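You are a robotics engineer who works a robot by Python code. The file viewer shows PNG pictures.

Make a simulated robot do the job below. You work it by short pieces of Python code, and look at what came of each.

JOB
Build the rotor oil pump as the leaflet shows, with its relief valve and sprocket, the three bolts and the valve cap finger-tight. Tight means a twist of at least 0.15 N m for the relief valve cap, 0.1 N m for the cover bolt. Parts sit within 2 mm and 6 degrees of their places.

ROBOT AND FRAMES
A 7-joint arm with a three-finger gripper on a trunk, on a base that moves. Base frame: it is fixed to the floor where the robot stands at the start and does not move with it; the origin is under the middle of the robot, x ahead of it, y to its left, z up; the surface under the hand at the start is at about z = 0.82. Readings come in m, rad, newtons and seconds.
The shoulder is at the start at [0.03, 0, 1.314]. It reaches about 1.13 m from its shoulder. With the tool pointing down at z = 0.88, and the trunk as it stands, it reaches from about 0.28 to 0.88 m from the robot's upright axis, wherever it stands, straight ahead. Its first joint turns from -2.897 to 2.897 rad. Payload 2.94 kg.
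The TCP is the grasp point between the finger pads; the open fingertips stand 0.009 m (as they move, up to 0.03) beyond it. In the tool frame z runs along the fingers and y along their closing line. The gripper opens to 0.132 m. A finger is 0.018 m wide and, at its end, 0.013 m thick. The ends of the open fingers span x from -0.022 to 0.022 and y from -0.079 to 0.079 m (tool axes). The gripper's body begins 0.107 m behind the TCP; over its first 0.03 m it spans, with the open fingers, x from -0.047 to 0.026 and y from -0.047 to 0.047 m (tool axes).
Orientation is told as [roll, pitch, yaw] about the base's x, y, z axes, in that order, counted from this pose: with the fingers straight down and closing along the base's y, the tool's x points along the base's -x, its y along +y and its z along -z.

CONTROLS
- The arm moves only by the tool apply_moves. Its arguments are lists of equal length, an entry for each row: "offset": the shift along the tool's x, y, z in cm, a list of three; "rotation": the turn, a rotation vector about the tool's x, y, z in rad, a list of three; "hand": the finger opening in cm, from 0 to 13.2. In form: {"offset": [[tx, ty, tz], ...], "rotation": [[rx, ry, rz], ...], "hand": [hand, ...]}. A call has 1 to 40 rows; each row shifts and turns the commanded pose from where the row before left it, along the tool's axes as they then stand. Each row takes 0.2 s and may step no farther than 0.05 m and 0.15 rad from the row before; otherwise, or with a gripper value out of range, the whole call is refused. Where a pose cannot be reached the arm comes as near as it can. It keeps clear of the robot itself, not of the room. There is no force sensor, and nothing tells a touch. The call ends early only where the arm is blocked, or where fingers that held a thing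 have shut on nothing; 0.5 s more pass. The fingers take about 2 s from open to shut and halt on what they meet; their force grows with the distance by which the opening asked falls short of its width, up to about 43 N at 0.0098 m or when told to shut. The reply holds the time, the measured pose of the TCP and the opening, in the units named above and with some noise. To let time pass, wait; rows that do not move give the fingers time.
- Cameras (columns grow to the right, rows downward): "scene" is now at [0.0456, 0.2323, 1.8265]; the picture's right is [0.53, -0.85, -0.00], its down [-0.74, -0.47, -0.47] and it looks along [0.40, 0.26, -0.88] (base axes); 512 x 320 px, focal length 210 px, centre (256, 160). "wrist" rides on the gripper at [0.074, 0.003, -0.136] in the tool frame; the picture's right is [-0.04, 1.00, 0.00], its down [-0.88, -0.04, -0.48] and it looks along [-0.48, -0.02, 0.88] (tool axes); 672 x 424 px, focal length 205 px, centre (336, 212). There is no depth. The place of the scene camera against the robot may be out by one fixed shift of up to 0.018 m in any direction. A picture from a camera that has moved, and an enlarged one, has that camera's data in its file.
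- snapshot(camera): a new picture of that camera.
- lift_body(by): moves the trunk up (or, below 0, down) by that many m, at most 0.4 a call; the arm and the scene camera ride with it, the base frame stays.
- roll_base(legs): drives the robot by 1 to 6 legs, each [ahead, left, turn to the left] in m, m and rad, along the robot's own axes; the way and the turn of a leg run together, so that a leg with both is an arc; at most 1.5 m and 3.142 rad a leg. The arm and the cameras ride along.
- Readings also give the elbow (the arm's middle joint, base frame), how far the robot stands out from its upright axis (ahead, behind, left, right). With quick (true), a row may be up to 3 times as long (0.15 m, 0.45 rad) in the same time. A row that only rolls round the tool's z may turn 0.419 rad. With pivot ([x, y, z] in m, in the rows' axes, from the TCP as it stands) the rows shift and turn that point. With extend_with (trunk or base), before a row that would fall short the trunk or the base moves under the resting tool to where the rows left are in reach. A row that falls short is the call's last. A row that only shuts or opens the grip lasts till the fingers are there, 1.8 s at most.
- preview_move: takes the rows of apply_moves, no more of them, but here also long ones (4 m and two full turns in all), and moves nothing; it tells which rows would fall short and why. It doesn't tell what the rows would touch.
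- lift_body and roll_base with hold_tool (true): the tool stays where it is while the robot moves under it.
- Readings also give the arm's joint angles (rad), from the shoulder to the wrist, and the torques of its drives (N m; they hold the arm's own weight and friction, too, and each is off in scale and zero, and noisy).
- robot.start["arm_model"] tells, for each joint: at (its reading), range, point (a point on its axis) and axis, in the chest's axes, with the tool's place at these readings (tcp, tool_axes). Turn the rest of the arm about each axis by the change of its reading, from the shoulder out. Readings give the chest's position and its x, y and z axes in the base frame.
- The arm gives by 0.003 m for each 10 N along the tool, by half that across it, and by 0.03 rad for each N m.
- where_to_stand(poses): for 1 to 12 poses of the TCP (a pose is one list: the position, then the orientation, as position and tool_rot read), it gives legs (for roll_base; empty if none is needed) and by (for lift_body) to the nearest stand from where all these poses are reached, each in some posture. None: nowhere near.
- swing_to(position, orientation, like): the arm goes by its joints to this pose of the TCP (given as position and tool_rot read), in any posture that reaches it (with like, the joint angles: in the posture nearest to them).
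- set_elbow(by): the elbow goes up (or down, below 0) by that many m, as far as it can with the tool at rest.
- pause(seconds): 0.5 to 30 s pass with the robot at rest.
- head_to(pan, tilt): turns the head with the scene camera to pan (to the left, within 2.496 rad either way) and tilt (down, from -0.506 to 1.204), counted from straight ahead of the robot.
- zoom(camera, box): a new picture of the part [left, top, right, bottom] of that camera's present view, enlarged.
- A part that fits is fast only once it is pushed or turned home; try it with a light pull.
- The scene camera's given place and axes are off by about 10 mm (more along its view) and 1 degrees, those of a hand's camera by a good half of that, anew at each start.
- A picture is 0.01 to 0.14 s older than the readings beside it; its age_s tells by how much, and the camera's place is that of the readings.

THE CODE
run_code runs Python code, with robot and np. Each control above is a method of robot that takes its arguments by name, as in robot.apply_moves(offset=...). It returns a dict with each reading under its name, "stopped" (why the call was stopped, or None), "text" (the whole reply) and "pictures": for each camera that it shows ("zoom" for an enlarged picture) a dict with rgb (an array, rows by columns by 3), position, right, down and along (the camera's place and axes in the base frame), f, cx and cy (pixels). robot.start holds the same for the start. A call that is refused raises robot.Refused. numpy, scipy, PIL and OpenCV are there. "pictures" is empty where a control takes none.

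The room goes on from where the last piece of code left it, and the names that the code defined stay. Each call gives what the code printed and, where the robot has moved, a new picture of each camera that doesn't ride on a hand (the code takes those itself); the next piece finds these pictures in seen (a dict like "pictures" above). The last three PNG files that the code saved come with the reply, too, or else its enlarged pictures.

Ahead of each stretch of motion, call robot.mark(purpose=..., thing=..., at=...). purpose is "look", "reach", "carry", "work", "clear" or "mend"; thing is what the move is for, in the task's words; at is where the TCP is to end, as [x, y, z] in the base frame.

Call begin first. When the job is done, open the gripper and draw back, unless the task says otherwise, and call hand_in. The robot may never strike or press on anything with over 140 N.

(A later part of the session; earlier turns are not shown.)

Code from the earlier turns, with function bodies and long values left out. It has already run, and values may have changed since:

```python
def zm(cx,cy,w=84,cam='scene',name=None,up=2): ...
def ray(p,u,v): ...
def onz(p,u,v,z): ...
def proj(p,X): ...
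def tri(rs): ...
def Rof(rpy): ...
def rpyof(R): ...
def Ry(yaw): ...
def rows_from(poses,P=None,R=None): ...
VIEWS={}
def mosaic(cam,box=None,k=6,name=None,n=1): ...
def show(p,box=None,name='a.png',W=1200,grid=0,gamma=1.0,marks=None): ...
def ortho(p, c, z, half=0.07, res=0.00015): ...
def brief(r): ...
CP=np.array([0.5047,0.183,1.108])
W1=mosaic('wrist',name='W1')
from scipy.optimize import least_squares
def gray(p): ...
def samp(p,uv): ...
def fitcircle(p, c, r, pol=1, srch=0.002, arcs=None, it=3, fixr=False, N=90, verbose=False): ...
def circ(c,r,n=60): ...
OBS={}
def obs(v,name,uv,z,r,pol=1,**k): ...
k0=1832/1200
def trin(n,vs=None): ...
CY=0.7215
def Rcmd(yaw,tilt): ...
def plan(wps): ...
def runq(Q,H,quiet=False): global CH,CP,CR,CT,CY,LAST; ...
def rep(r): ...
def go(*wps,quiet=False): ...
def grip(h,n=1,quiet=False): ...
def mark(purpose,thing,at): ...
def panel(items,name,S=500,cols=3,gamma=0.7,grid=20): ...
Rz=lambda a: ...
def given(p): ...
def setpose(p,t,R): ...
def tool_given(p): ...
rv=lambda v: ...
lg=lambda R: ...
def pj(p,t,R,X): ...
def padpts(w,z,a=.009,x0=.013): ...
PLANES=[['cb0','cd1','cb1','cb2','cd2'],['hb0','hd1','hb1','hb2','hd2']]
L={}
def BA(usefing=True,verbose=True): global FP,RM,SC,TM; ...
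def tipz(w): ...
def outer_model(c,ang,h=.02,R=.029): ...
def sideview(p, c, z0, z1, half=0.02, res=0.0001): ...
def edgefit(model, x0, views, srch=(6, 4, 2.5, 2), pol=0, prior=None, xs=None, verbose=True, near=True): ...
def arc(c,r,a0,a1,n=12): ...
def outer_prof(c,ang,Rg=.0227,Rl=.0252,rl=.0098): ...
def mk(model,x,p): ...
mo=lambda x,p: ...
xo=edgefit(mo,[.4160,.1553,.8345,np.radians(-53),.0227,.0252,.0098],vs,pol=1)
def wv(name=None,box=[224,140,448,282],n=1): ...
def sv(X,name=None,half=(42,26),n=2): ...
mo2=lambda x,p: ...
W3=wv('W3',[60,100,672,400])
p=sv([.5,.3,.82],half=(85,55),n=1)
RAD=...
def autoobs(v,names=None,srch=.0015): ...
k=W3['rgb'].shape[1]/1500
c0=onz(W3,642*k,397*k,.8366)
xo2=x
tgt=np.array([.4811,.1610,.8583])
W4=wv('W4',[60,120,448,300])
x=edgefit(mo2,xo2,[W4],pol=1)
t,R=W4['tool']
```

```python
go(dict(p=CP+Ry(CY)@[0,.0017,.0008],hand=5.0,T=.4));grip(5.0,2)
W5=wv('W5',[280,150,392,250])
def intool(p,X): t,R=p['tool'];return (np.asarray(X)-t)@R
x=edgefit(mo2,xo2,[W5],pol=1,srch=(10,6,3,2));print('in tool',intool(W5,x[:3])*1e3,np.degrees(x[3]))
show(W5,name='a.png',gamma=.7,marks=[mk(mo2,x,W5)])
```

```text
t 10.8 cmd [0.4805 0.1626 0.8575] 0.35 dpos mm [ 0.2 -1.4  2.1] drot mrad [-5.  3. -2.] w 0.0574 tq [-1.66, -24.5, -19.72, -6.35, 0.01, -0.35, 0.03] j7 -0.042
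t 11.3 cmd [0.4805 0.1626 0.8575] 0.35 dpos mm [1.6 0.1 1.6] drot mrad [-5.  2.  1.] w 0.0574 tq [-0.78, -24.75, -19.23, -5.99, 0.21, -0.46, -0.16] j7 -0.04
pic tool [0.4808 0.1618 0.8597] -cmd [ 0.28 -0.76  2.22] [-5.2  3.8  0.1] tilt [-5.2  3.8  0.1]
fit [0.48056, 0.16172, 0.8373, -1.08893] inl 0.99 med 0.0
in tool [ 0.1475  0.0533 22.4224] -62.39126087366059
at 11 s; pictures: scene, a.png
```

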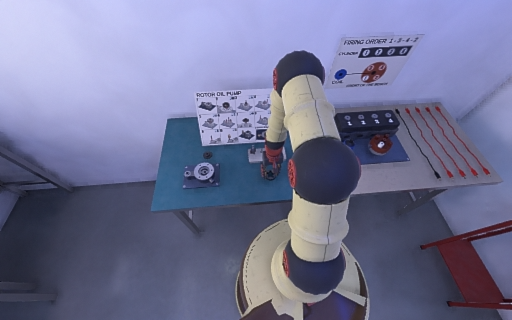

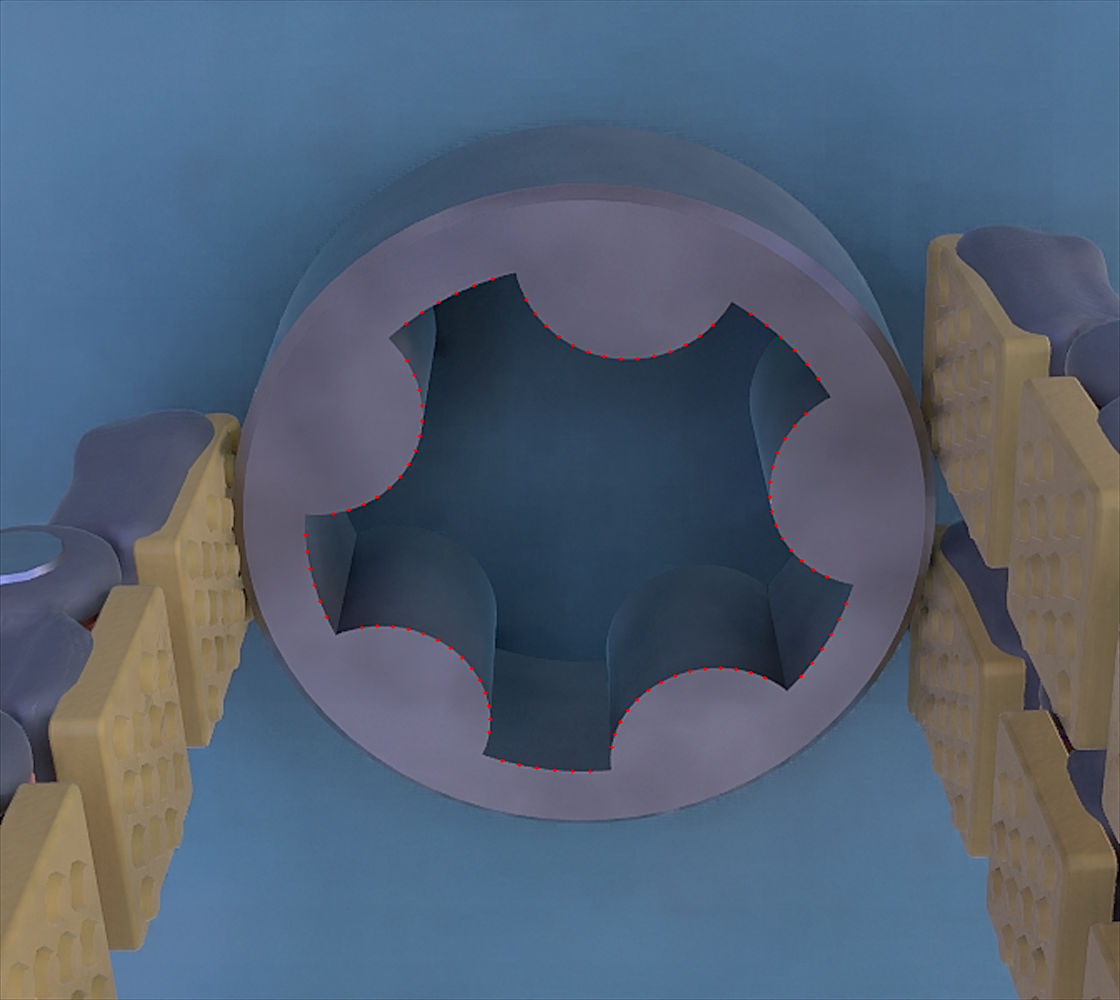

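```python
HC=(L['hb0']+L['hb1']+L['hb2'])/3;HA=np.radians(-73.1)
mark('carry','outer rotor',[HC[0],HC[1],.904])
go(dict(p=[CP[0],CP[1],.955],v=.09),dict(p=[HC[0],HC[1],.955],yaw=.163,v=.16,ov=.6),dict(p=[HC[0],HC[1],.923],v=.04,ov=.35))
W6=wv('W6',[230,120,480,290]);autoobs('W6')
x=edgefit(mo2,np.r_[W6['tool'][0]+W6['tool'][1]@[0,0,.0224],HA],[W6],pol=1,srch=(10,6,3,2));print('in tool',intool(W6,x[:3])*1e3,np.degrees(x[3]))
show(W6,name='a.png',gamma=.7,marks=[mk(mo2,x,W6),proj(W6,np.array(list(L.values())))])
p=sv(HC);show(p,name='b.png',gamma=.7)
```

```text
t 15.4 cmd [0.4089 0.499  0.923 ] 0.163 dpos mm [-0.9 -1.8 -0.9] drot mrad [-7. -1. -2.] w 0.0574 tq [-0.22, -31.27, -24.26, -10.23, 0.13, -0.46, -0.08] j7 0.738
pic tool [0.408  0.4994 0.9222] -cmd [-0.86  0.36 -0.84] [-6.9 -0.3 -1.7] tilt [-6.9 -0.3 -1.7]
W6 [('hb2', 4.24, [0.24, -0.95]), ('hd2', 4.13, [0.21, -0.81]), ('valve', 7.17, [0.12, -1.2])]
fit [0.40782, 0.49922, 0.89986, -1.27677] inl 0.75 med 0.04
in tool [ 0.1759  0.035  22.3061] -73.1537371202171
at 15 s; pictures: scene, a.png, b.png
```

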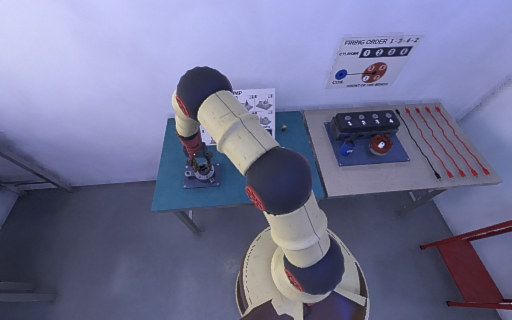

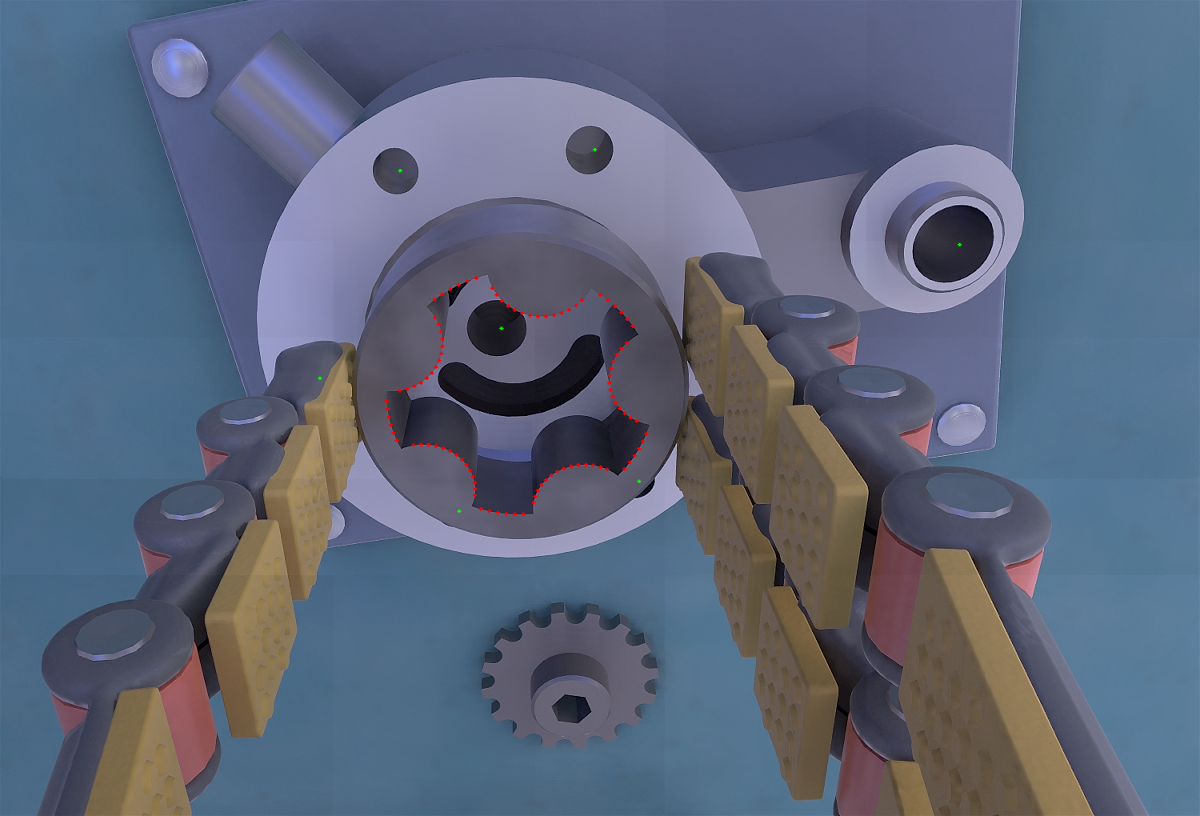

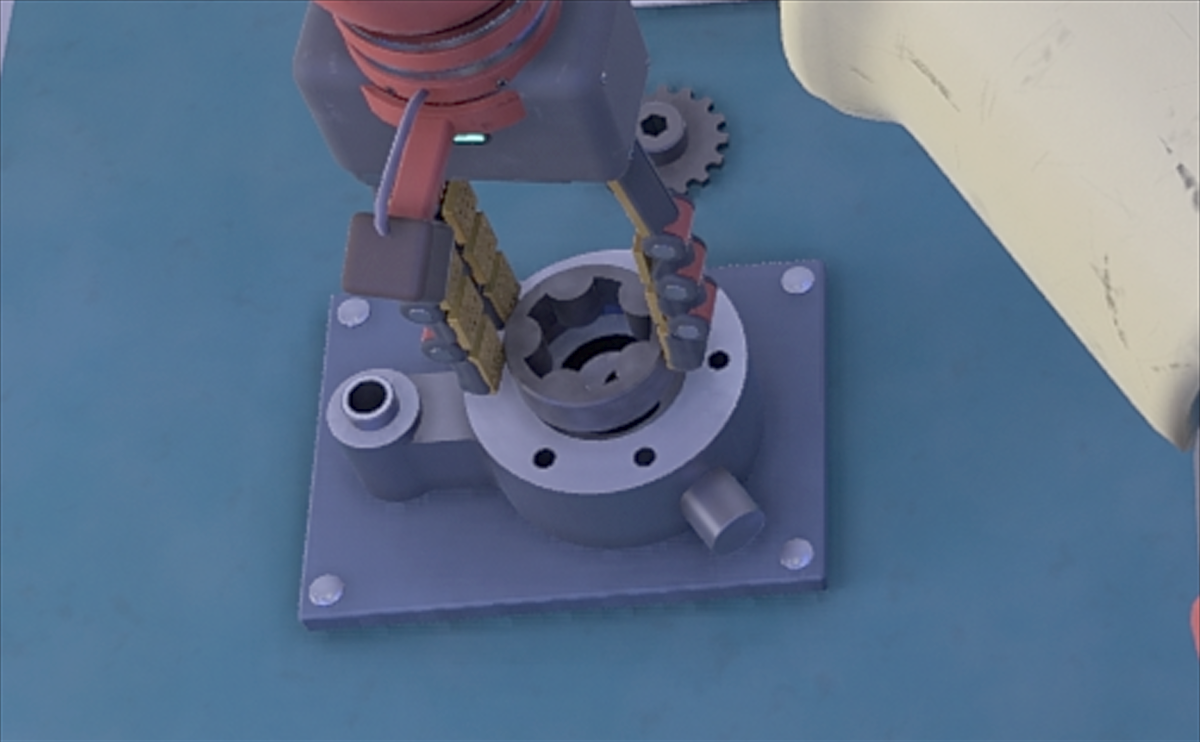

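```python
S6=p;VIEWS['S6']=p;autoobs('S6',['hb0','hb2','hd2','valve'])
def obsX(v,n,X,r,pol,**k): return obs(v,n,proj(VIEWS[v],X),X[2],r,pol,**k)
for v in['S0','S1','W2','W6']: obsX(v,'hC',HC,.0502,-1)
for v in['S0','S1','S6','W6']: obsX(v,'vt',L['valve']-[0,0,.008],.016,-1)
obsX('W6','hc',L['hc'],.006,1)
PLANES[1].append('hC');BA(verbose=False);print(L['vt'],L['valve'],L['hc'],L['hC'],W6['tool'][0]-CP,lg(W6['tool'][1]@Ry(CY).T))
HC=L['hC']
def place(lines,x):
    R=rv([x[4],x[5],0])@Rz(x[3]);return [((m[0]@R.T+x[:3],m[1]) if isinstance(m,tuple) else m@R.T+x[:3]) for m in lines]
OP=outer_prof([0,0,0],0,*xo[4:]);mo3=lambda x,p:place(OP,x)
x=edgefit(mo3,np.r_[W6['tool'][0]+W6['tool'][1]@[0,0,.0224],HA,0,0],[W6],pol=1,srch=(10,6,3,2));print('in tool',intool(W6,x[:3])*1e3,np.degrees(x[3:]))
x=edgefit(mo3,x,[W6,S6],pol=1,srch=(3,2));print('in tool',intool(W6,x[:3])*1e3,np.degrees(x[3:]))
panel([(W6,proj(W6,x[:3]),260,[mk(mo3,x,W6)]),(S6,proj(S6,x[:3]),60,[mk(mo3,x,S6)])],'a.png',cols=2,S=700,grid=0)
```

```text
S6 [('hb2', 3.83, [-0.07, 0.11]), ('hd2', 3.75, [-0.13, 0.07])]
S0 hC [397.6 531.5] [0.4088 0.499  0.8728] 50.28 1.0 0.05
S1 hC [323.8 515.3] [0.4088 0.499  0.8728] 50.29 1.0 0.07
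W2 hC [3236.2 1672.1] [0.4088 0.499  0.8728] 50.12 0.72 0.14
W6 hC [641.3 432.7] [0.409  0.4981 0.8728] 49.99 0.73 0.18
S0 vt [299.6 518.6] [0.3773 0.5754 0.8707] 16.14 1.0 0.09
S1 vt [226.2 532. ] [0.3772 0.5753 0.8707] 16.12 1.0 0.15
S6 vt [156.7 171.5] [0.3771 0.5755 0.8707] 16.13 1.0 0.13
W6 vt [1170.2  290.3] [0.3775 0.5743 0.8707] 16.01 1.0 0.2
W6 hc [621.  410.7] [0.4101 0.4949 0.8616] 6.16 0.89 0.14
cost 30.184163302027397 mount [-1.23 -2.57  5.84 -3.71 11.64 -1.53] +- [0.26 0.19 0.72 0.94 1.1  0.86]
scene [ 6.8  5.7  7.5 -1.9 15.2 12.1 -4.  -0.1 -9.8] fing [-0.   -0.13 -0.27  2.58 -1.21 -0.18 18.28]
[0.3775 0.574  0.8707] [0.3774 0.5739 0.879 ] [0.4098 0.4946 0.8622] [0.4088 0.4978 0.8732] [-0.0009  0.0001 -0.0007] [-0.0068 -0.0005 -0.002 ]
fit [0.40775, 0.49895, 0.90006, -1.27808, -0.00336, -0.00127] inl 0.75 med 0.01
in tool [ 0.1898  0.0456 22.29  ] [-73.2287  -0.1923  -0.0727]
fit [0.4077, 0.49894, 0.90018, -1.27826, -0.00394, 0.00143] inl 0.82 med 0.19
in tool [ 0.244   0.0481 22.1647] [-73.239   -0.2259   0.0817]
at 15 s; pictures: a.png
```

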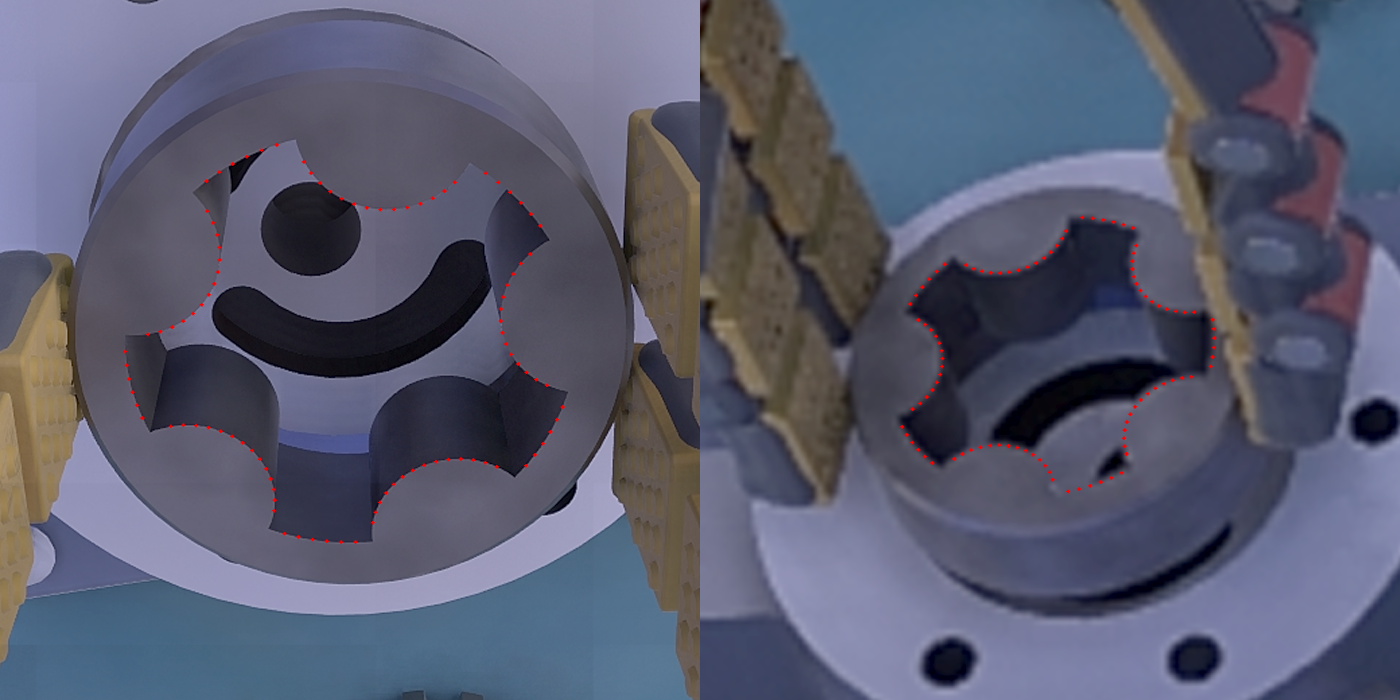

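```python
CIRC={n:(RAD[n],1) for n in RAD};CIRC.update(hC=(.0500,-1),vt=(.016,-1),hb0=(.0042,1),hb1=(.0042,1),hb2=(.0042,1),hd1=(.0041,1),hd2=(.0041,1),hc=(.00615,1))
def locate(p,names,minin=.55,srch=.002):
    H_,W_=p['rgb'].shape[:2];data=[];info=[]
    for n in names:
        r_,pol=CIRC[n];u=proj(p,L[n])
        if u.min()<0 or u[0]>W_ or u[1]>H_: continue
        try: f=fitcircle(p,L[n],r_,pol,srch,fixr=p['cam']=='wrist')
        except Exception: continue
        if f['inl']>minin and np.linalg.norm(f['c']-L[n])<.003: data.append((L[n],f['uv']));info.append((n,round(float(f['inl']),2)))
    if not data: print('no landmarks');return
    X=np.array([d[0] for d in data]);U=np.array([d[1] for d in data])
    if p['cam']=='wrist': t0,R0_=tool_given(p);tm,Rm=TM,RM
    else: t0=p['position'];R0_=np.array([p['right'],p['down'],p['along']]).T;tm=np.zeros(3);Rm=np.eye(3)
    def ps(e): t=t0+e[:3]*1e-3;R=rv(e[3:]*1e-3)@R0_;return t,R
    def res(e): t,R=ps(e);d=(pj(p,t+R@tm,R@Rm,X)-U).ravel()/.25;return np.r_[d/(1+(d/3)**2)**.3,e[:3]/.6,e[3:]/1.0]
    sol=least_squares(res,np.zeros(6));t,R=ps(sol.x);setpose(p,t+R@tm,R@Rm)
    print('locate',info,'corr',sol.x.round(2),'maxres',(np.abs(sol.fun[:-6]).max()*.25).round(2))
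    if p['cam']=='wrist': p['tool']=(t,R);print('  tool',t,'-cmd',((t-p['CP'])*1e3).round(2),'tilt',(lg(R@Ry(CY).T)*1e3).round(1))
HN=['hb0','hd1','hb1','hb2','hd2','hC','vt','valve']
def fromtool(p,X): t,R=p['tool'];return t+R@np.asarray(X)
xt=np.array([.00019,.00005,.0223])
go(dict(p=CP+[.00105,-.0011,-.005],T=.6))
W7=wv('W7',[270,130,460,262]);locate(W7,HN)
x=edgefit(mo3,np.r_[fromtool(W7,xt),HA,0,0],[W7],pol=1);print('in tool',intool(W7,x[:3])*1e3,np.degrees(x[3:]),'off',(x[:3]-HC)*1e3)
```

```text
t 17.1 cmd [0.4099 0.4979 0.918 ] 0.163 dpos mm [-0.6 -0.1  0.1] drot mrad [-8. -1. -2.] w 0.0574 tq [0.04, -31.19, -24.14, -10.64, 0.09, -0.54, -0.18] j7 0.737
pic tool [0.4096 0.4975 0.9176] -cmd [-0.28 -0.4  -0.39] [-9.6  0.1 -0.3] tilt [-9.6  0.1 -0.3]
locate [('hb1', 0.74), ('hb2', 1.0), ('hd2', 1.0), ('hC', 0.74), ('vt', 1.0), ('valve', 1.0)] corr [-0.16  0.85  0.07  0.67  0.27 -1.81] maxres 0.16
  tool [0.4095 0.4984 0.9177] -cmd [-0.44  0.45 -0.32] tilt [-8.9  0.4 -2.1]
fit [0.40925, 0.49818, 0.8954, -1.27805, -0.00466, -0.0009] inl 0.82 med 0.03
in tool [ 0.2042  0.0473 22.2774] [-73.2267  -0.2671  -0.0514] off [ 0.398   0.3495 22.2489]
at 17 s; pictures: scene, 307_zoom.png, 308_zoom.png, 309_zoom.png
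```

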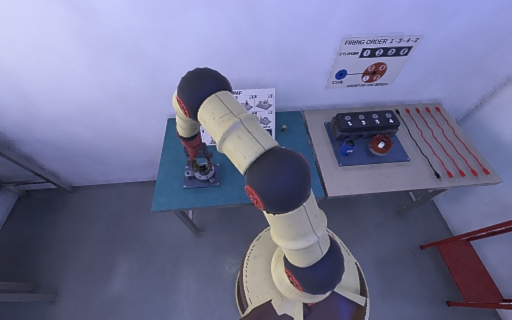

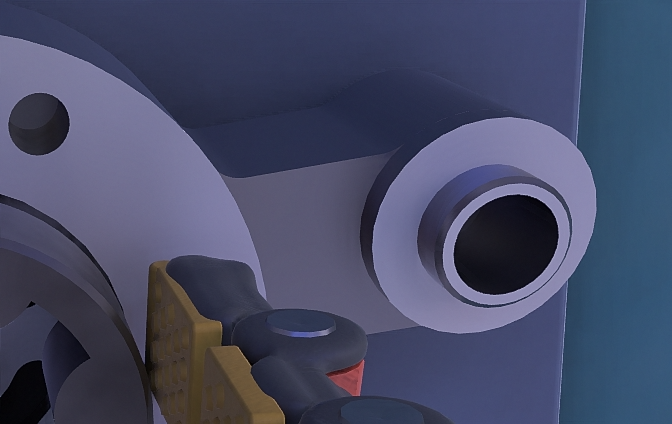

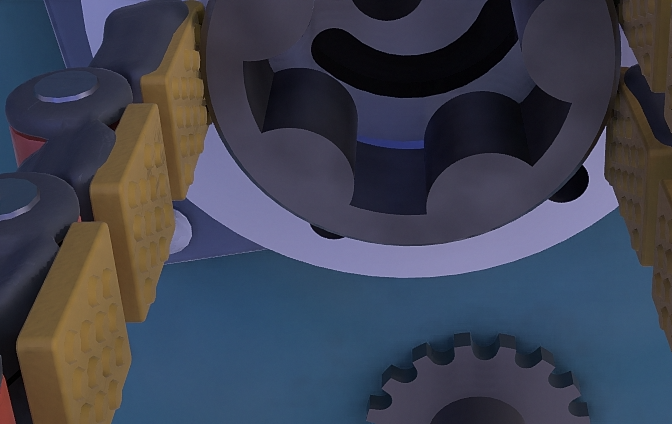

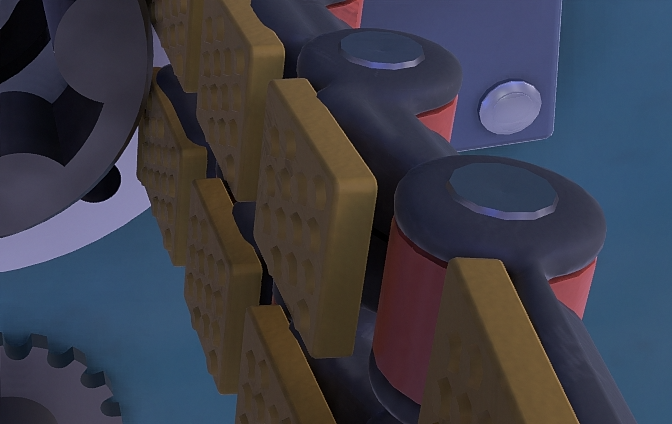

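```python
p0=CP.copy()
go(dict(p=p0+[-.0004,-.0003,-.003],T=.5),dict(p=p0+[-.0004,-.0003,-.0142],v=.012,ov=.15))
W8=wv('W8',[270,130,460,262]);locate(W8,HN)
x=edgefit(mo3,np.r_[fromtool(W8,xt),HA,0,0],[W8],pol=1,srch=(10,6,3,2));print('in tool',intool(W8,x[:3])*1e3,np.degrees(x[3:]),'off',(x[:3]-HC)*1e3)
show(W8,name='a.png',gamma=.7,marks=[mk(mo3,x,W8)],W=900)
```

```text
t 18.6 cmd [0.4095 0.4976 0.9038] 0.163 dpos mm [-0.9 -0.   1.4] drot mrad [-10.   4.  -2.] w 0.0574 tq [0.35, -29.56, -23.61, -10.62, -0.04, -0.83, -0.07] j7 0.733
pic tool [0.4092 0.4984 0.9046] -cmd [-0.26  0.78  0.8 ] [-9.9  1.6 -2.6] tilt [-9.9  1.6 -2.6]
locate [('hd1', 1.0), ('hb1', 1.0), ('hb2', 1.0), ('hd2', 1.0), ('vt', 1.0), ('valve', 1.0)] corr [-0.07 -0.25  0.78  0.12  0.19  0.1 ] maxres 0.18
  tool [0.4092 0.4981 0.9054] -cmd [-0.33  0.53  1.58] tilt [-9.8  1.8 -2.5]
fit [0.4086, 0.49784, 0.88304, -1.27576, 0.00528, -0.04663] inl 0.84 med 0.02
in tool [ 0.5394  0.0033 22.3439] [-73.0956   0.3027  -2.672 ] off [-0.2524  0.0127  9.8852]
at 19 s; pictures: scene, a.png
```

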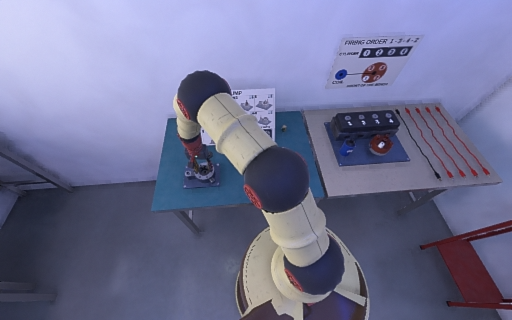

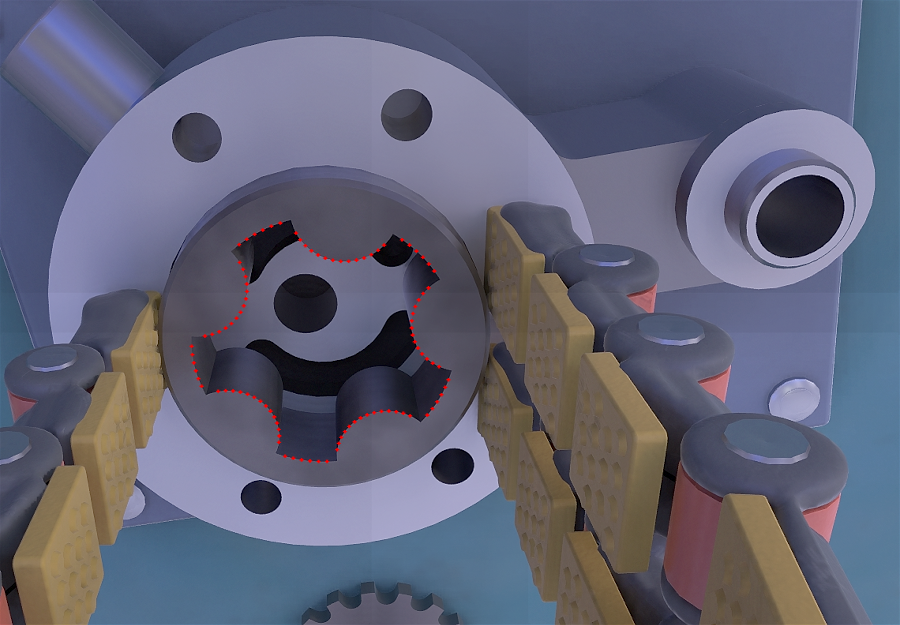

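```python
mark('work','outer rotor',CP-[0,0,.002])
go(dict(p=CP+[0,0,-.002],T=.6))
W8=wv('W8',[270,130,460,262]);locate(W8,HN)
x=edgefit(mo3,np.r_[fromtool(W8,xt),HA,0,0],[W8],pol=1,srch=(10,6,3,2));print('in tool',intool(W8,x[:3])*1e3,np.degrees(x[3:]),'off',(x[:3]-HC)*1e3)
show(W8,name='a.png',gamma=.7,marks=[mk(mo3,x,W8)],W=700)
```

```text
t 19.3 cmd [0.4095 0.4976 0.9018] 0.163 dpos mm [-0.7 -0.2  3. ] drot mrad [-3.  2. -1.] w 0.0574 tq [1.1, -26.87, -21.74, -10.09, -0.27, -0.9, -0.02] j7 0.721
pic tool [0.4081 0.4991 0.9052] -cmd [-1.41  1.51  3.35] [-1.3  4.6  2.3] tilt [-1.3  4.6  2.3]
locate [('hd1', 1.0), ('hb1', 1.0), ('hb2', 1.0), ('hd2', 1.0), ('hC', 0.74), ('vt', 1.0), ('valve', 1.0)] corr [ 1.34 -1.24 -0.24 -0.76 -1.34 -2.15] maxres 0.26
  tool [0.4094 0.4979 0.9049] -cmd [-0.07  0.27  3.11] tilt [-2.1  3.3  0.2]
fit [0.40896, 0.4978, 0.88258, -1.27246, 0.00842, -0.02658] inl 0.83 med 0.03
in tool [ 0.4055  0.0246 22.3283] [-72.9068   0.4822  -1.5229] off [ 0.1055 -0.0304  9.4274]
at 19 s; pictures: scene, a.png
```

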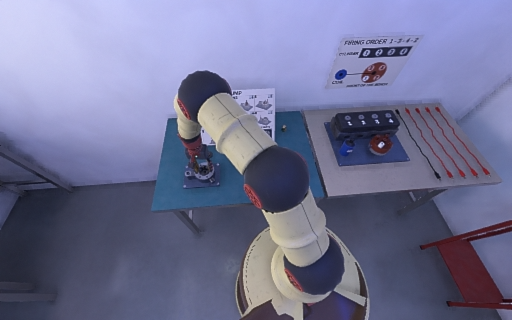

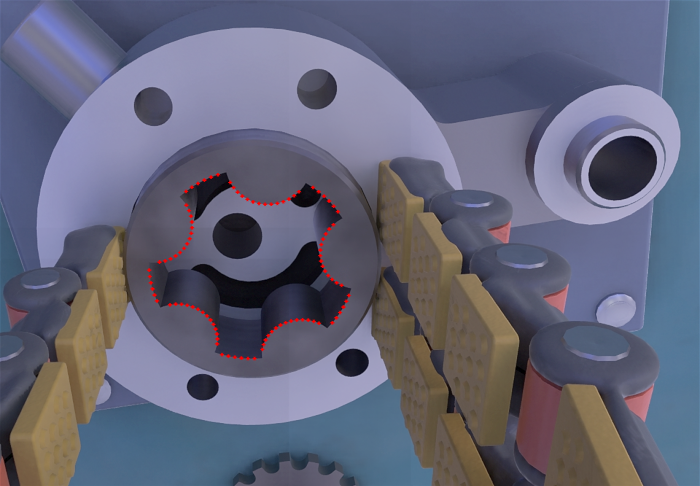

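```python
go(dict(p=CP+[0,0,-.002],T=.6))
W8=wv('W8',[270,130,460,262]);locate(W8,HN)
x=edgefit(mo3,np.r_[fromtool(W8,xt),HA,0,0],[W8],pol=1,srch=(10,6,3,2));print('in tool',intool(W8,x[:3])*1e3,np.degrees(x[3:]),'off',(x[:3]-HC)*1e3)
show(W8,name='a.png',gamma=.7,marks=[mk(mo3,x,W8)],W=700)
# inner rotor in the rack
Wm=VIEWS['W0']
Xt,_=tri([ray(W1,1500+906*760/1200,880+741*760/1200),ray(Wm,2200+920*k0,200+647*k0)]);print(Xt,_)
panel([(VIEWS[v],proj(VIEWS[v],Xt-[0,0,.035]),h) for v,h in [('W0',160),('W1',90),('S0',45),('S1',45)]],'b.png',cols=2,S=600,grid=20)
```

```text
t 20.0 cmd [0.4095 0.4976 0.8998] 0.163 dpos mm [-0.7 -0.3  5. ] drot mrad [-2.  3.  1.] w 0.0574 tq [1.34, -24.48, -20.52, -9.76, -0.38, -1.31, 0.01] j7 0.719
pic tool [0.4081 0.4991 0.9052] -cmd [-1.39  1.5   5.37] [-0.8  4.4  2.6] tilt [-0.8  4.4  2.6]
locate [('hd1', 1.0), ('hb1', 1.0), ('hb2', 1.0), ('hd2', 1.0), ('hC', 0.74), ('vt', 1.0), ('valve', 1.0)] corr [ 1.33 -1.24 -0.31 -0.72 -1.33 -2.07] maxres 0.24
  tool [0.4094 0.4979 0.9049] -cmd [-0.05  0.26  5.06] tilt [-1.5  3.1  0.5]
fit [0.40898, 0.4978, 0.88257, -1.2722, 0.00774, -0.02401] inl 0.83 med 0.02
in tool [ 0.4031  0.0228 22.2953] [-72.8916   0.4435  -1.3759] off [ 0.1261 -0.0281  9.4128]
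[0.599  0.281  0.8982] [np.float64(0.00026500619375758444), np.float64(0.0002650061937578392)]
at 20 s; pictures: scene, a.png, b.png
```

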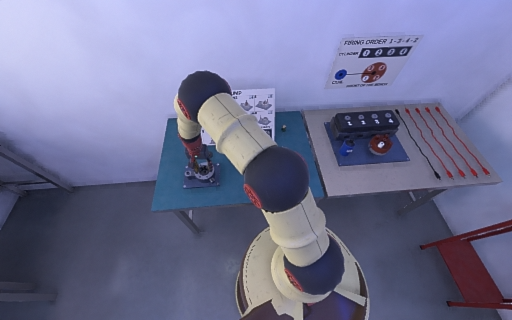

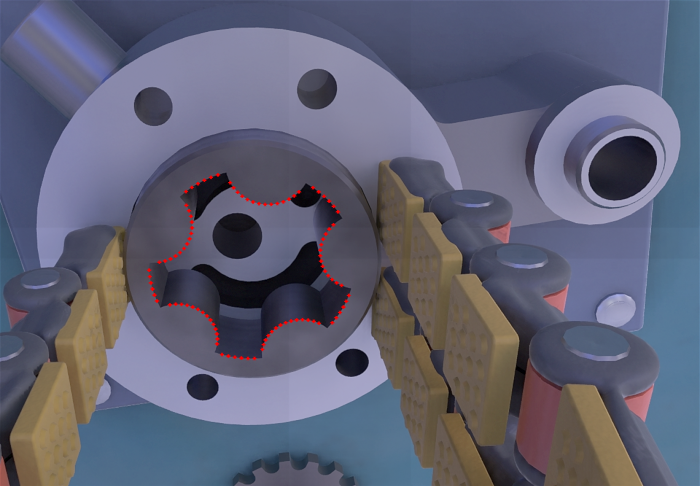

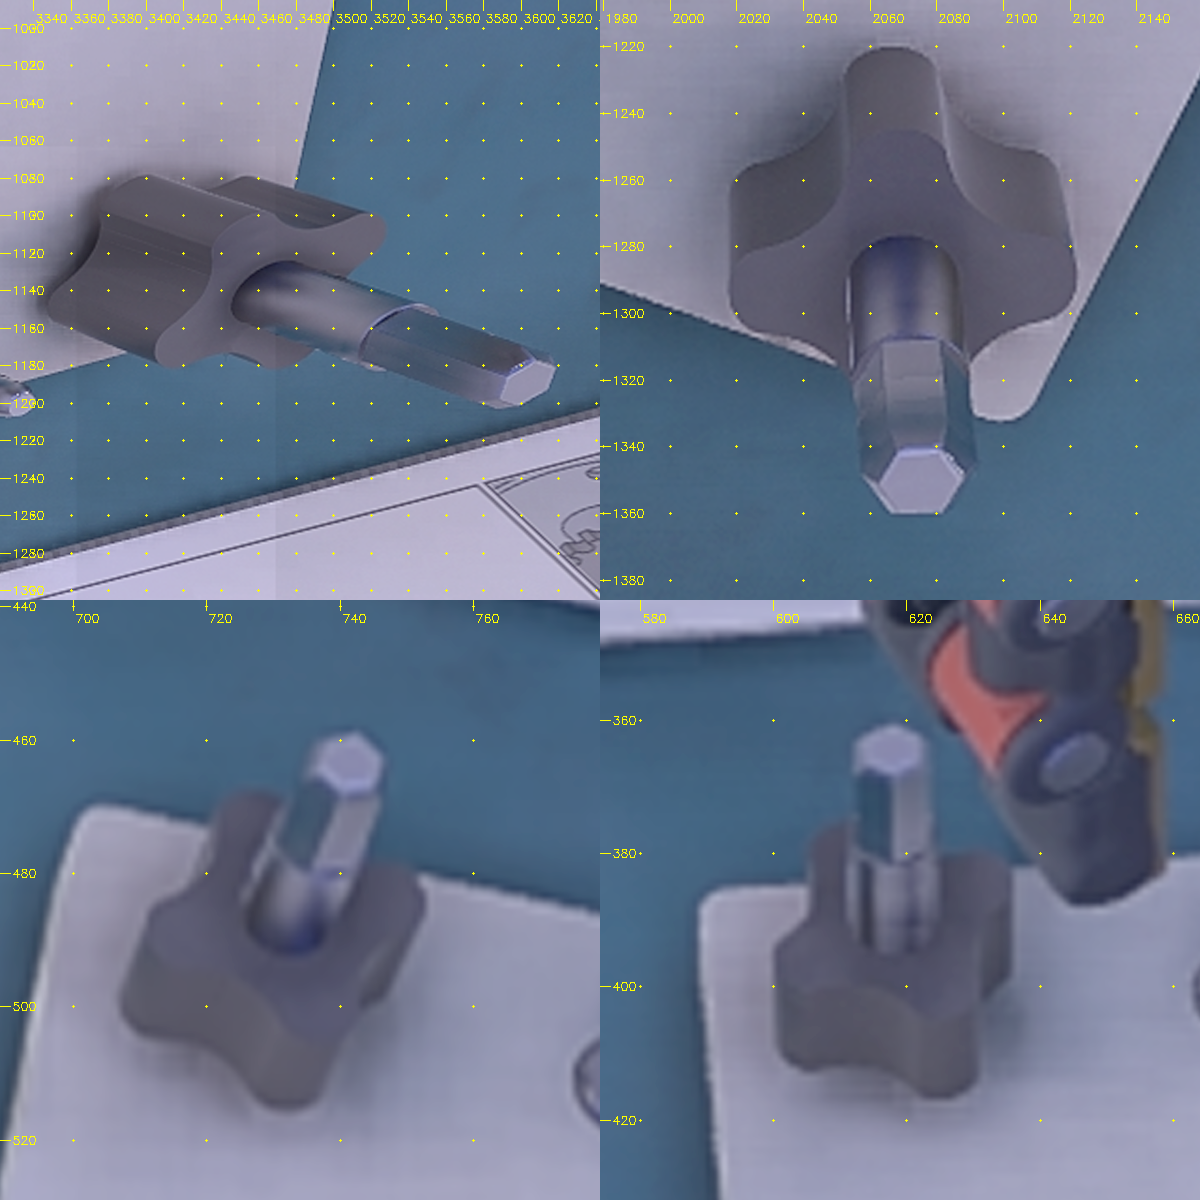

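```python
mark('clear','outer rotor',[CP[0],CP[1],.93])
go(dict(p=CP+[0,0,.004],hand=6.8,T=.6),dict(p=[CP[0],CP[1],.93],v=.05))
W9=wv('W9',[250,110,470,290]);locate(W9,HN)
x=edgefit(mo3,x,[W9],pol=1,srch=(10,6,3,2));print(np.degrees(x[3:]),'off',(x[:3]-HC)*1e3)
show(W9,name='a.png',gamma=.7,marks=[mk(mo3,x,W9)],W=1000)
```

```text
t 21.6 cmd [0.4095 0.4976 0.93  ] 0.163 dpos mm [-0.6 -0.1  1.4] drot mrad [-3.  2.  1.] w 0.0676 tq [-1.03, -29.26, -23.71, -10.32, -0.02, -0.37, -0.09] j7 0.723
pic tool [0.4091 0.4974 0.9308] -cmd [-0.39 -0.26  0.83] [-2.9  4.7 -1.1] tilt [-2.9  4.7 -1.1]
locate [('hb0', 0.69), ('hd1', 1.0), ('hb1', 1.0), ('hb2', 1.0), ('hd2', 1.0), ('hC', 0.78), ('vt', 1.0), ('valve', 1.0)] corr [ 0.56  0.31 -0.23 -0.2  -1.03  1.08] maxres 0.25
  tool [0.4097 0.4977 0.9306] -cmd [0.18 0.06 0.61] tilt [-3.1  3.6 -0. ]
fit [0.40933, 0.49794, 0.8817, -1.27154, -0.00188, 0.00225] inl 0.83 med 0.03
[-72.8536  -0.1078   0.1292] off [0.4774 0.1103 8.5485]
at 22 s; pictures: scene, a.png
```

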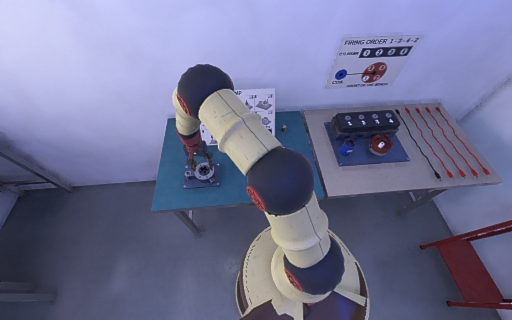

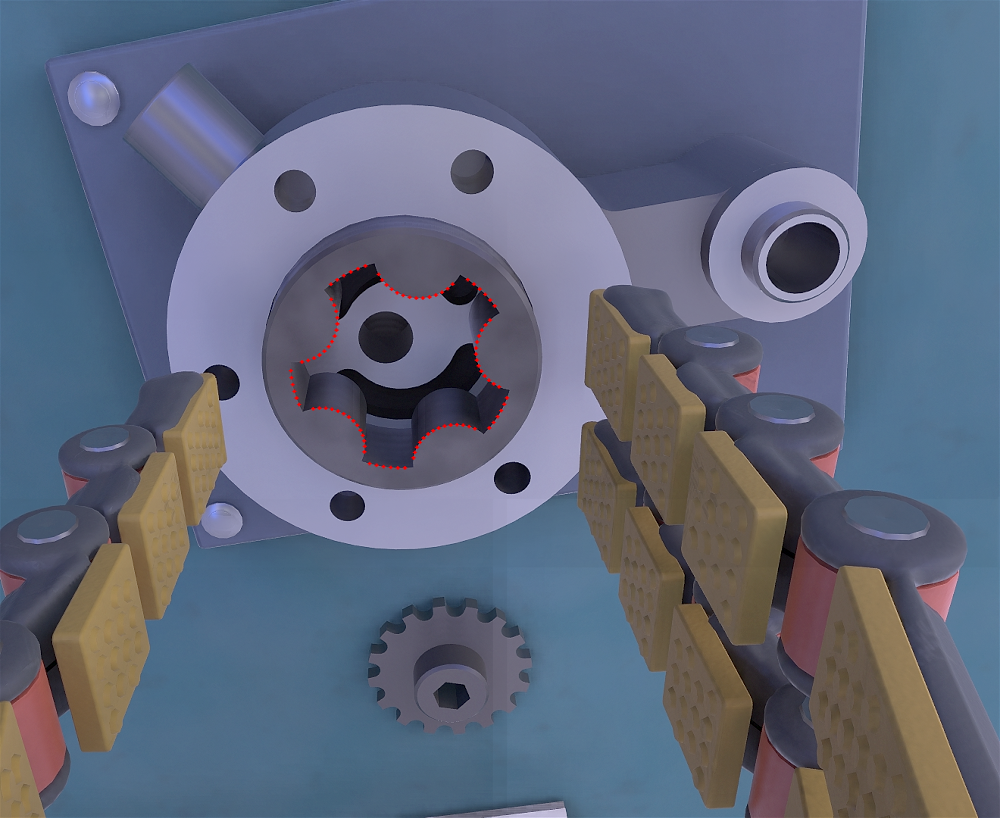

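```python
xout=x.copy()
def hexl(c,ang,af,fr=.7,n=6,ks=range(6)):
    out=[]
    for k in ks:
        a=ang+k*np.pi/3;nn=np.array([np.cos(a),np.sin(a),0]);tt=np.array([-nn[1],nn[0],0]);out.append(np.array(c)+nn*af/2+np.linspace(-fr,fr,n)[:,None]*tt*af/2/np.sqrt(3))
    return out
mh=lambda x,p:hexl(x[:3],x[3],x[4])
xi=edgefit(mh,np.r_[Xt,np.radians(42),.008],[Wm,W1],srch=(3,2,2),pol=-1);print(np.degrees(xi[3]))
kk=760/1200
P1=lambda a,b:(1500+a*kk,880+b*kk);P0=lambda a,b:(2200+a*k0,200+b*k0)
RK={}
for n,a,b in [('plunger',(687,599),(740,655)),('spring',(521,497),(627,662)),('dowelA',(356,431),(543,680)),('bolt1',(681,378),(703,580)),('bolt2',(475,301),(605,609)),('bolt3',(261,222),(511,636))]:
    RK[n],e=tri([ray(W1,*P1(*a)),ray(Wm,*P0(*b))]);print(n,RK[n],round(e[0]*1e3,2))
RK['dowelB']=onz(W1,*P1(193,373),RK['dowelA'][2]);print(RK['dowelB'])
print('rack top',tri([ray(W1,*P1(695,527)),ray(Wm,*P0(680,629))]))
panel([(W1,proj(W1,xi[:3]),30,[mk(mh,xi,W1)]),(Wm,proj(Wm,xi[:3]),30,[mk(mh,xi,Wm)]),(W1,(1755,1443),60)],'a.png',S=500,grid=0)
```

```text
fit [0.59965, 0.28211, 0.89729, 0.71367, 0.00722] inl 0.96 med 0.2
40.8904400754189
plunger [0.6147 0.2345 0.8678] 0.1
spring [0.6248 0.1957 0.8509] 0.17
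dowelA [0.6368 0.1597 0.8453] 0.27
bolt1 [0.5763 0.2042 0.8626] 0.93
bolt2 [0.5895 0.1621 0.8622] 0.69
bolt3 [0.6026 0.12   0.8619] 0.79
[0.6476 0.1253 0.8453]
rack top (array([0.6141, 0.2338, 0.834 ]), [np.float64(0.0002680772107425139), np.float64(0.0002680772107425424)])
at 22 s; pictures: a.png
```

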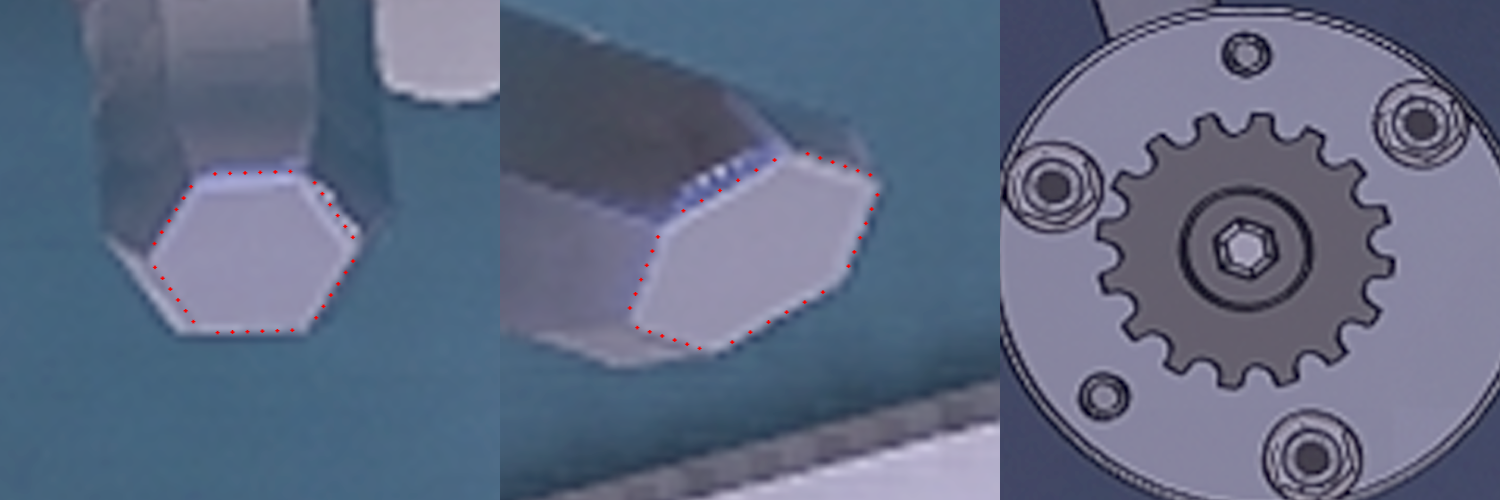

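```python
mark('reach','inner rotor',[xi[0],xi[1],.908])
go(dict(p=[CP[0],CP[1],.945],hand=2.6,v=.05),dict(p=[xi[0],xi[1],.945],yaw=.19,v=.15,ov=.4),dict(p=[xi[0],xi[1],.936],T=.5,ov=.3))
W10=wv('W10',[130,130,400,290])
show(W10,name='a.png',gamma=.7,marks=[mk(mh,xi,W10),proj(W10,np.array(list(RK.values())))],W=1500,grid=100)
```

```text
t 25.0 cmd [0.5996 0.2821 0.936 ] 0.19 dpos mm [ 0.5 -0.9 -0.1] drot mrad [-4.  4.  3.] w 0.0259 tq [-1.09, -30.82, -24.01, -10.37, 0.07, -0.44, -0.04] j7 0.23
pic tool [0.5991 0.2825 0.9358] -cmd [-0.53  0.43 -0.24] [-0.6  4.5  3.1] tilt [-0.6  4.5  3.1]
at 25 s; pictures: scene, a.png
```

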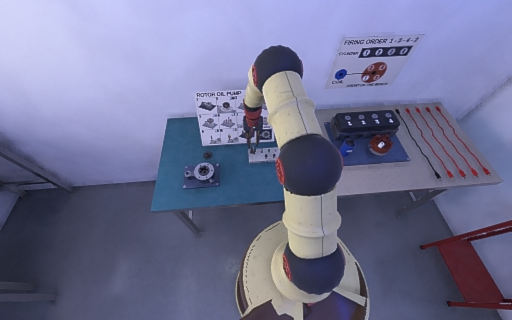

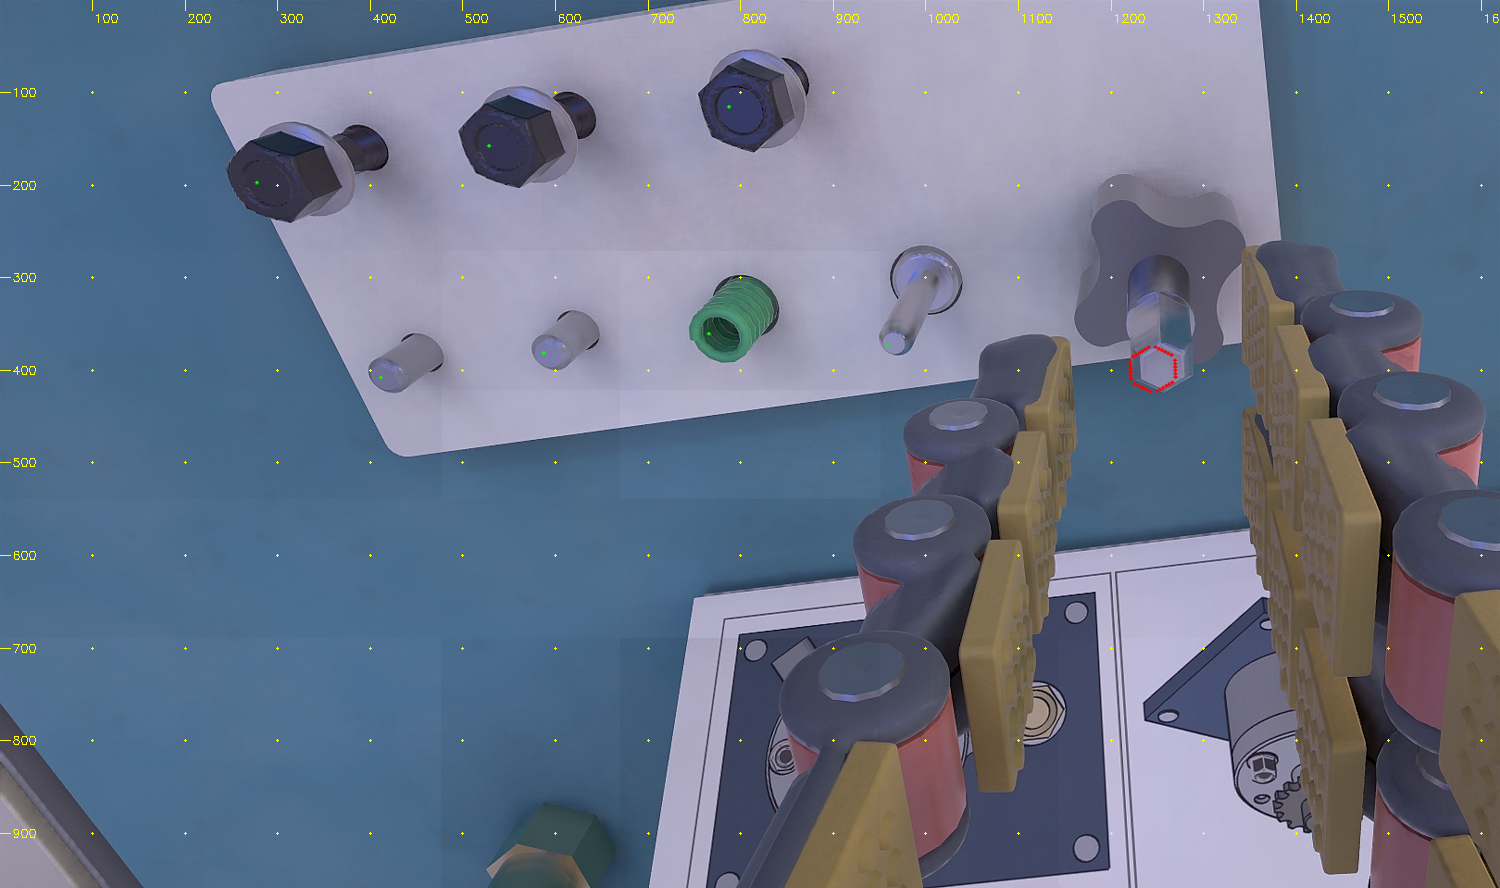

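```python
k=1620/1500
PK={'bolt1':((681,378),(703,580),(740,104),.0043,0),'bolt2':((475,301),(605,609),(500,146),.0043,0),'bolt3':((261,222),(511,636),(268,184),.0043,0),
    'spring':((521,497),(627,662),(719,331),.004,1),'dowelA':((356,431),(543,680),(550,351),.0028,0),'dowelB':((193,373),None,(387,375),.0028,0),'plunger':((687,599),(740,655),(895,343),.002,0)}
items=[]
for n,(a,b,c,r_,pol) in PK.items():
    for v,uv in [('W0',P0(*b) if b else None),('W1',P1(*a)),('W10',np.array(c)*k)]:
        if uv is None: items.append((Wm,(100,100),40));continue
        f=obs(v,n,uv,RK[n][2],r_,pol,srch=.0007);items.append((VIEWS[v],f['uv'],50 if v=='W10' else 25,[f['Ein'][::2],f['uv']]))
panel([items[3*i+j] for j in range(3) for i in range(7)],'a.png',S=240,cols=7,grid=0)
panel([(W10,(1250,310),130)],'b.png',S=900,cols=1,grid=20)
```

```text
W0 bolt1 [3274.  1086.7] [0.5757 0.2044 0.8626] 5.49 0.69 0.61
W1 bolt1 [1931.1 1121. ] [0.5777 0.2045 0.8626] 4.05 0.94 0.45
W10 bolt1 [800.1 117.6] [0.5763 0.2062 0.8626] 4.05 0.61 0.46
W0 bolt2 [3125.7 1129.1] [0.5886 0.1625 0.8622] 5.5 0.64 0.56
W1 bolt2 [1801.  1072.2] [0.5907 0.1624 0.8622] 4.03 0.9 0.42
W10 bolt2 [540.9 158.9] [0.5895 0.1641 0.8622] 3.85 0.9 0.37
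W0 bolt3 [2981.  1170.2] [0.6014 0.12   0.8619] 5.54 0.63 0.52
W1 bolt3 [1665.7 1021.7] [0.6036 0.1203 0.8619] 3.98 0.81 0.42
W10 bolt3 [288.  198.3] [0.6025 0.1217 0.8619] 4.31 0.76 0.42
W0 spring [3156.9 1213.7] [0.6258 0.196  0.8509] 4.09 0.76 0.41
W1 spring [1829.7 1196.8] [0.6257 0.1961 0.8509] 3.96 1.0 0.25
W10 spring [780.4 360.5] [0.6244 0.1985 0.8509] 3.97 0.8 0.47
W0 dowelA [3032.5 1239.9] [0.6372 0.1611 0.8453] 3.25 0.79 0.47
W1 dowelA [1726.5 1155.3] [0.6376 0.1604 0.8453] 3.36 0.86 0.39
W10 dowelA [591.2 383.1] [0.6371 0.1604 0.8453] 2.92 0.72 0.35
W1 dowelB [1623.  1118.6] [0.6482 0.1259 0.8453] 3.44 0.84 0.39
W10 dowelB [417.4 407. ] [0.6473 0.1264 0.8453] 3.64 0.66 0.41
W0 plunger [3333.5 1200.9] [0.615  0.2359 0.8678] 2.22 0.89 0.27
W1 plunger [1935.3 1260.6] [0.6151 0.2349 0.8678] 2.28 0.9 0.41
W10 plunger [964.6 371.3] [0.6142 0.2355 0.8678] 2.21 0.71 0.45
at 25 s; pictures: a.png, b.png
```

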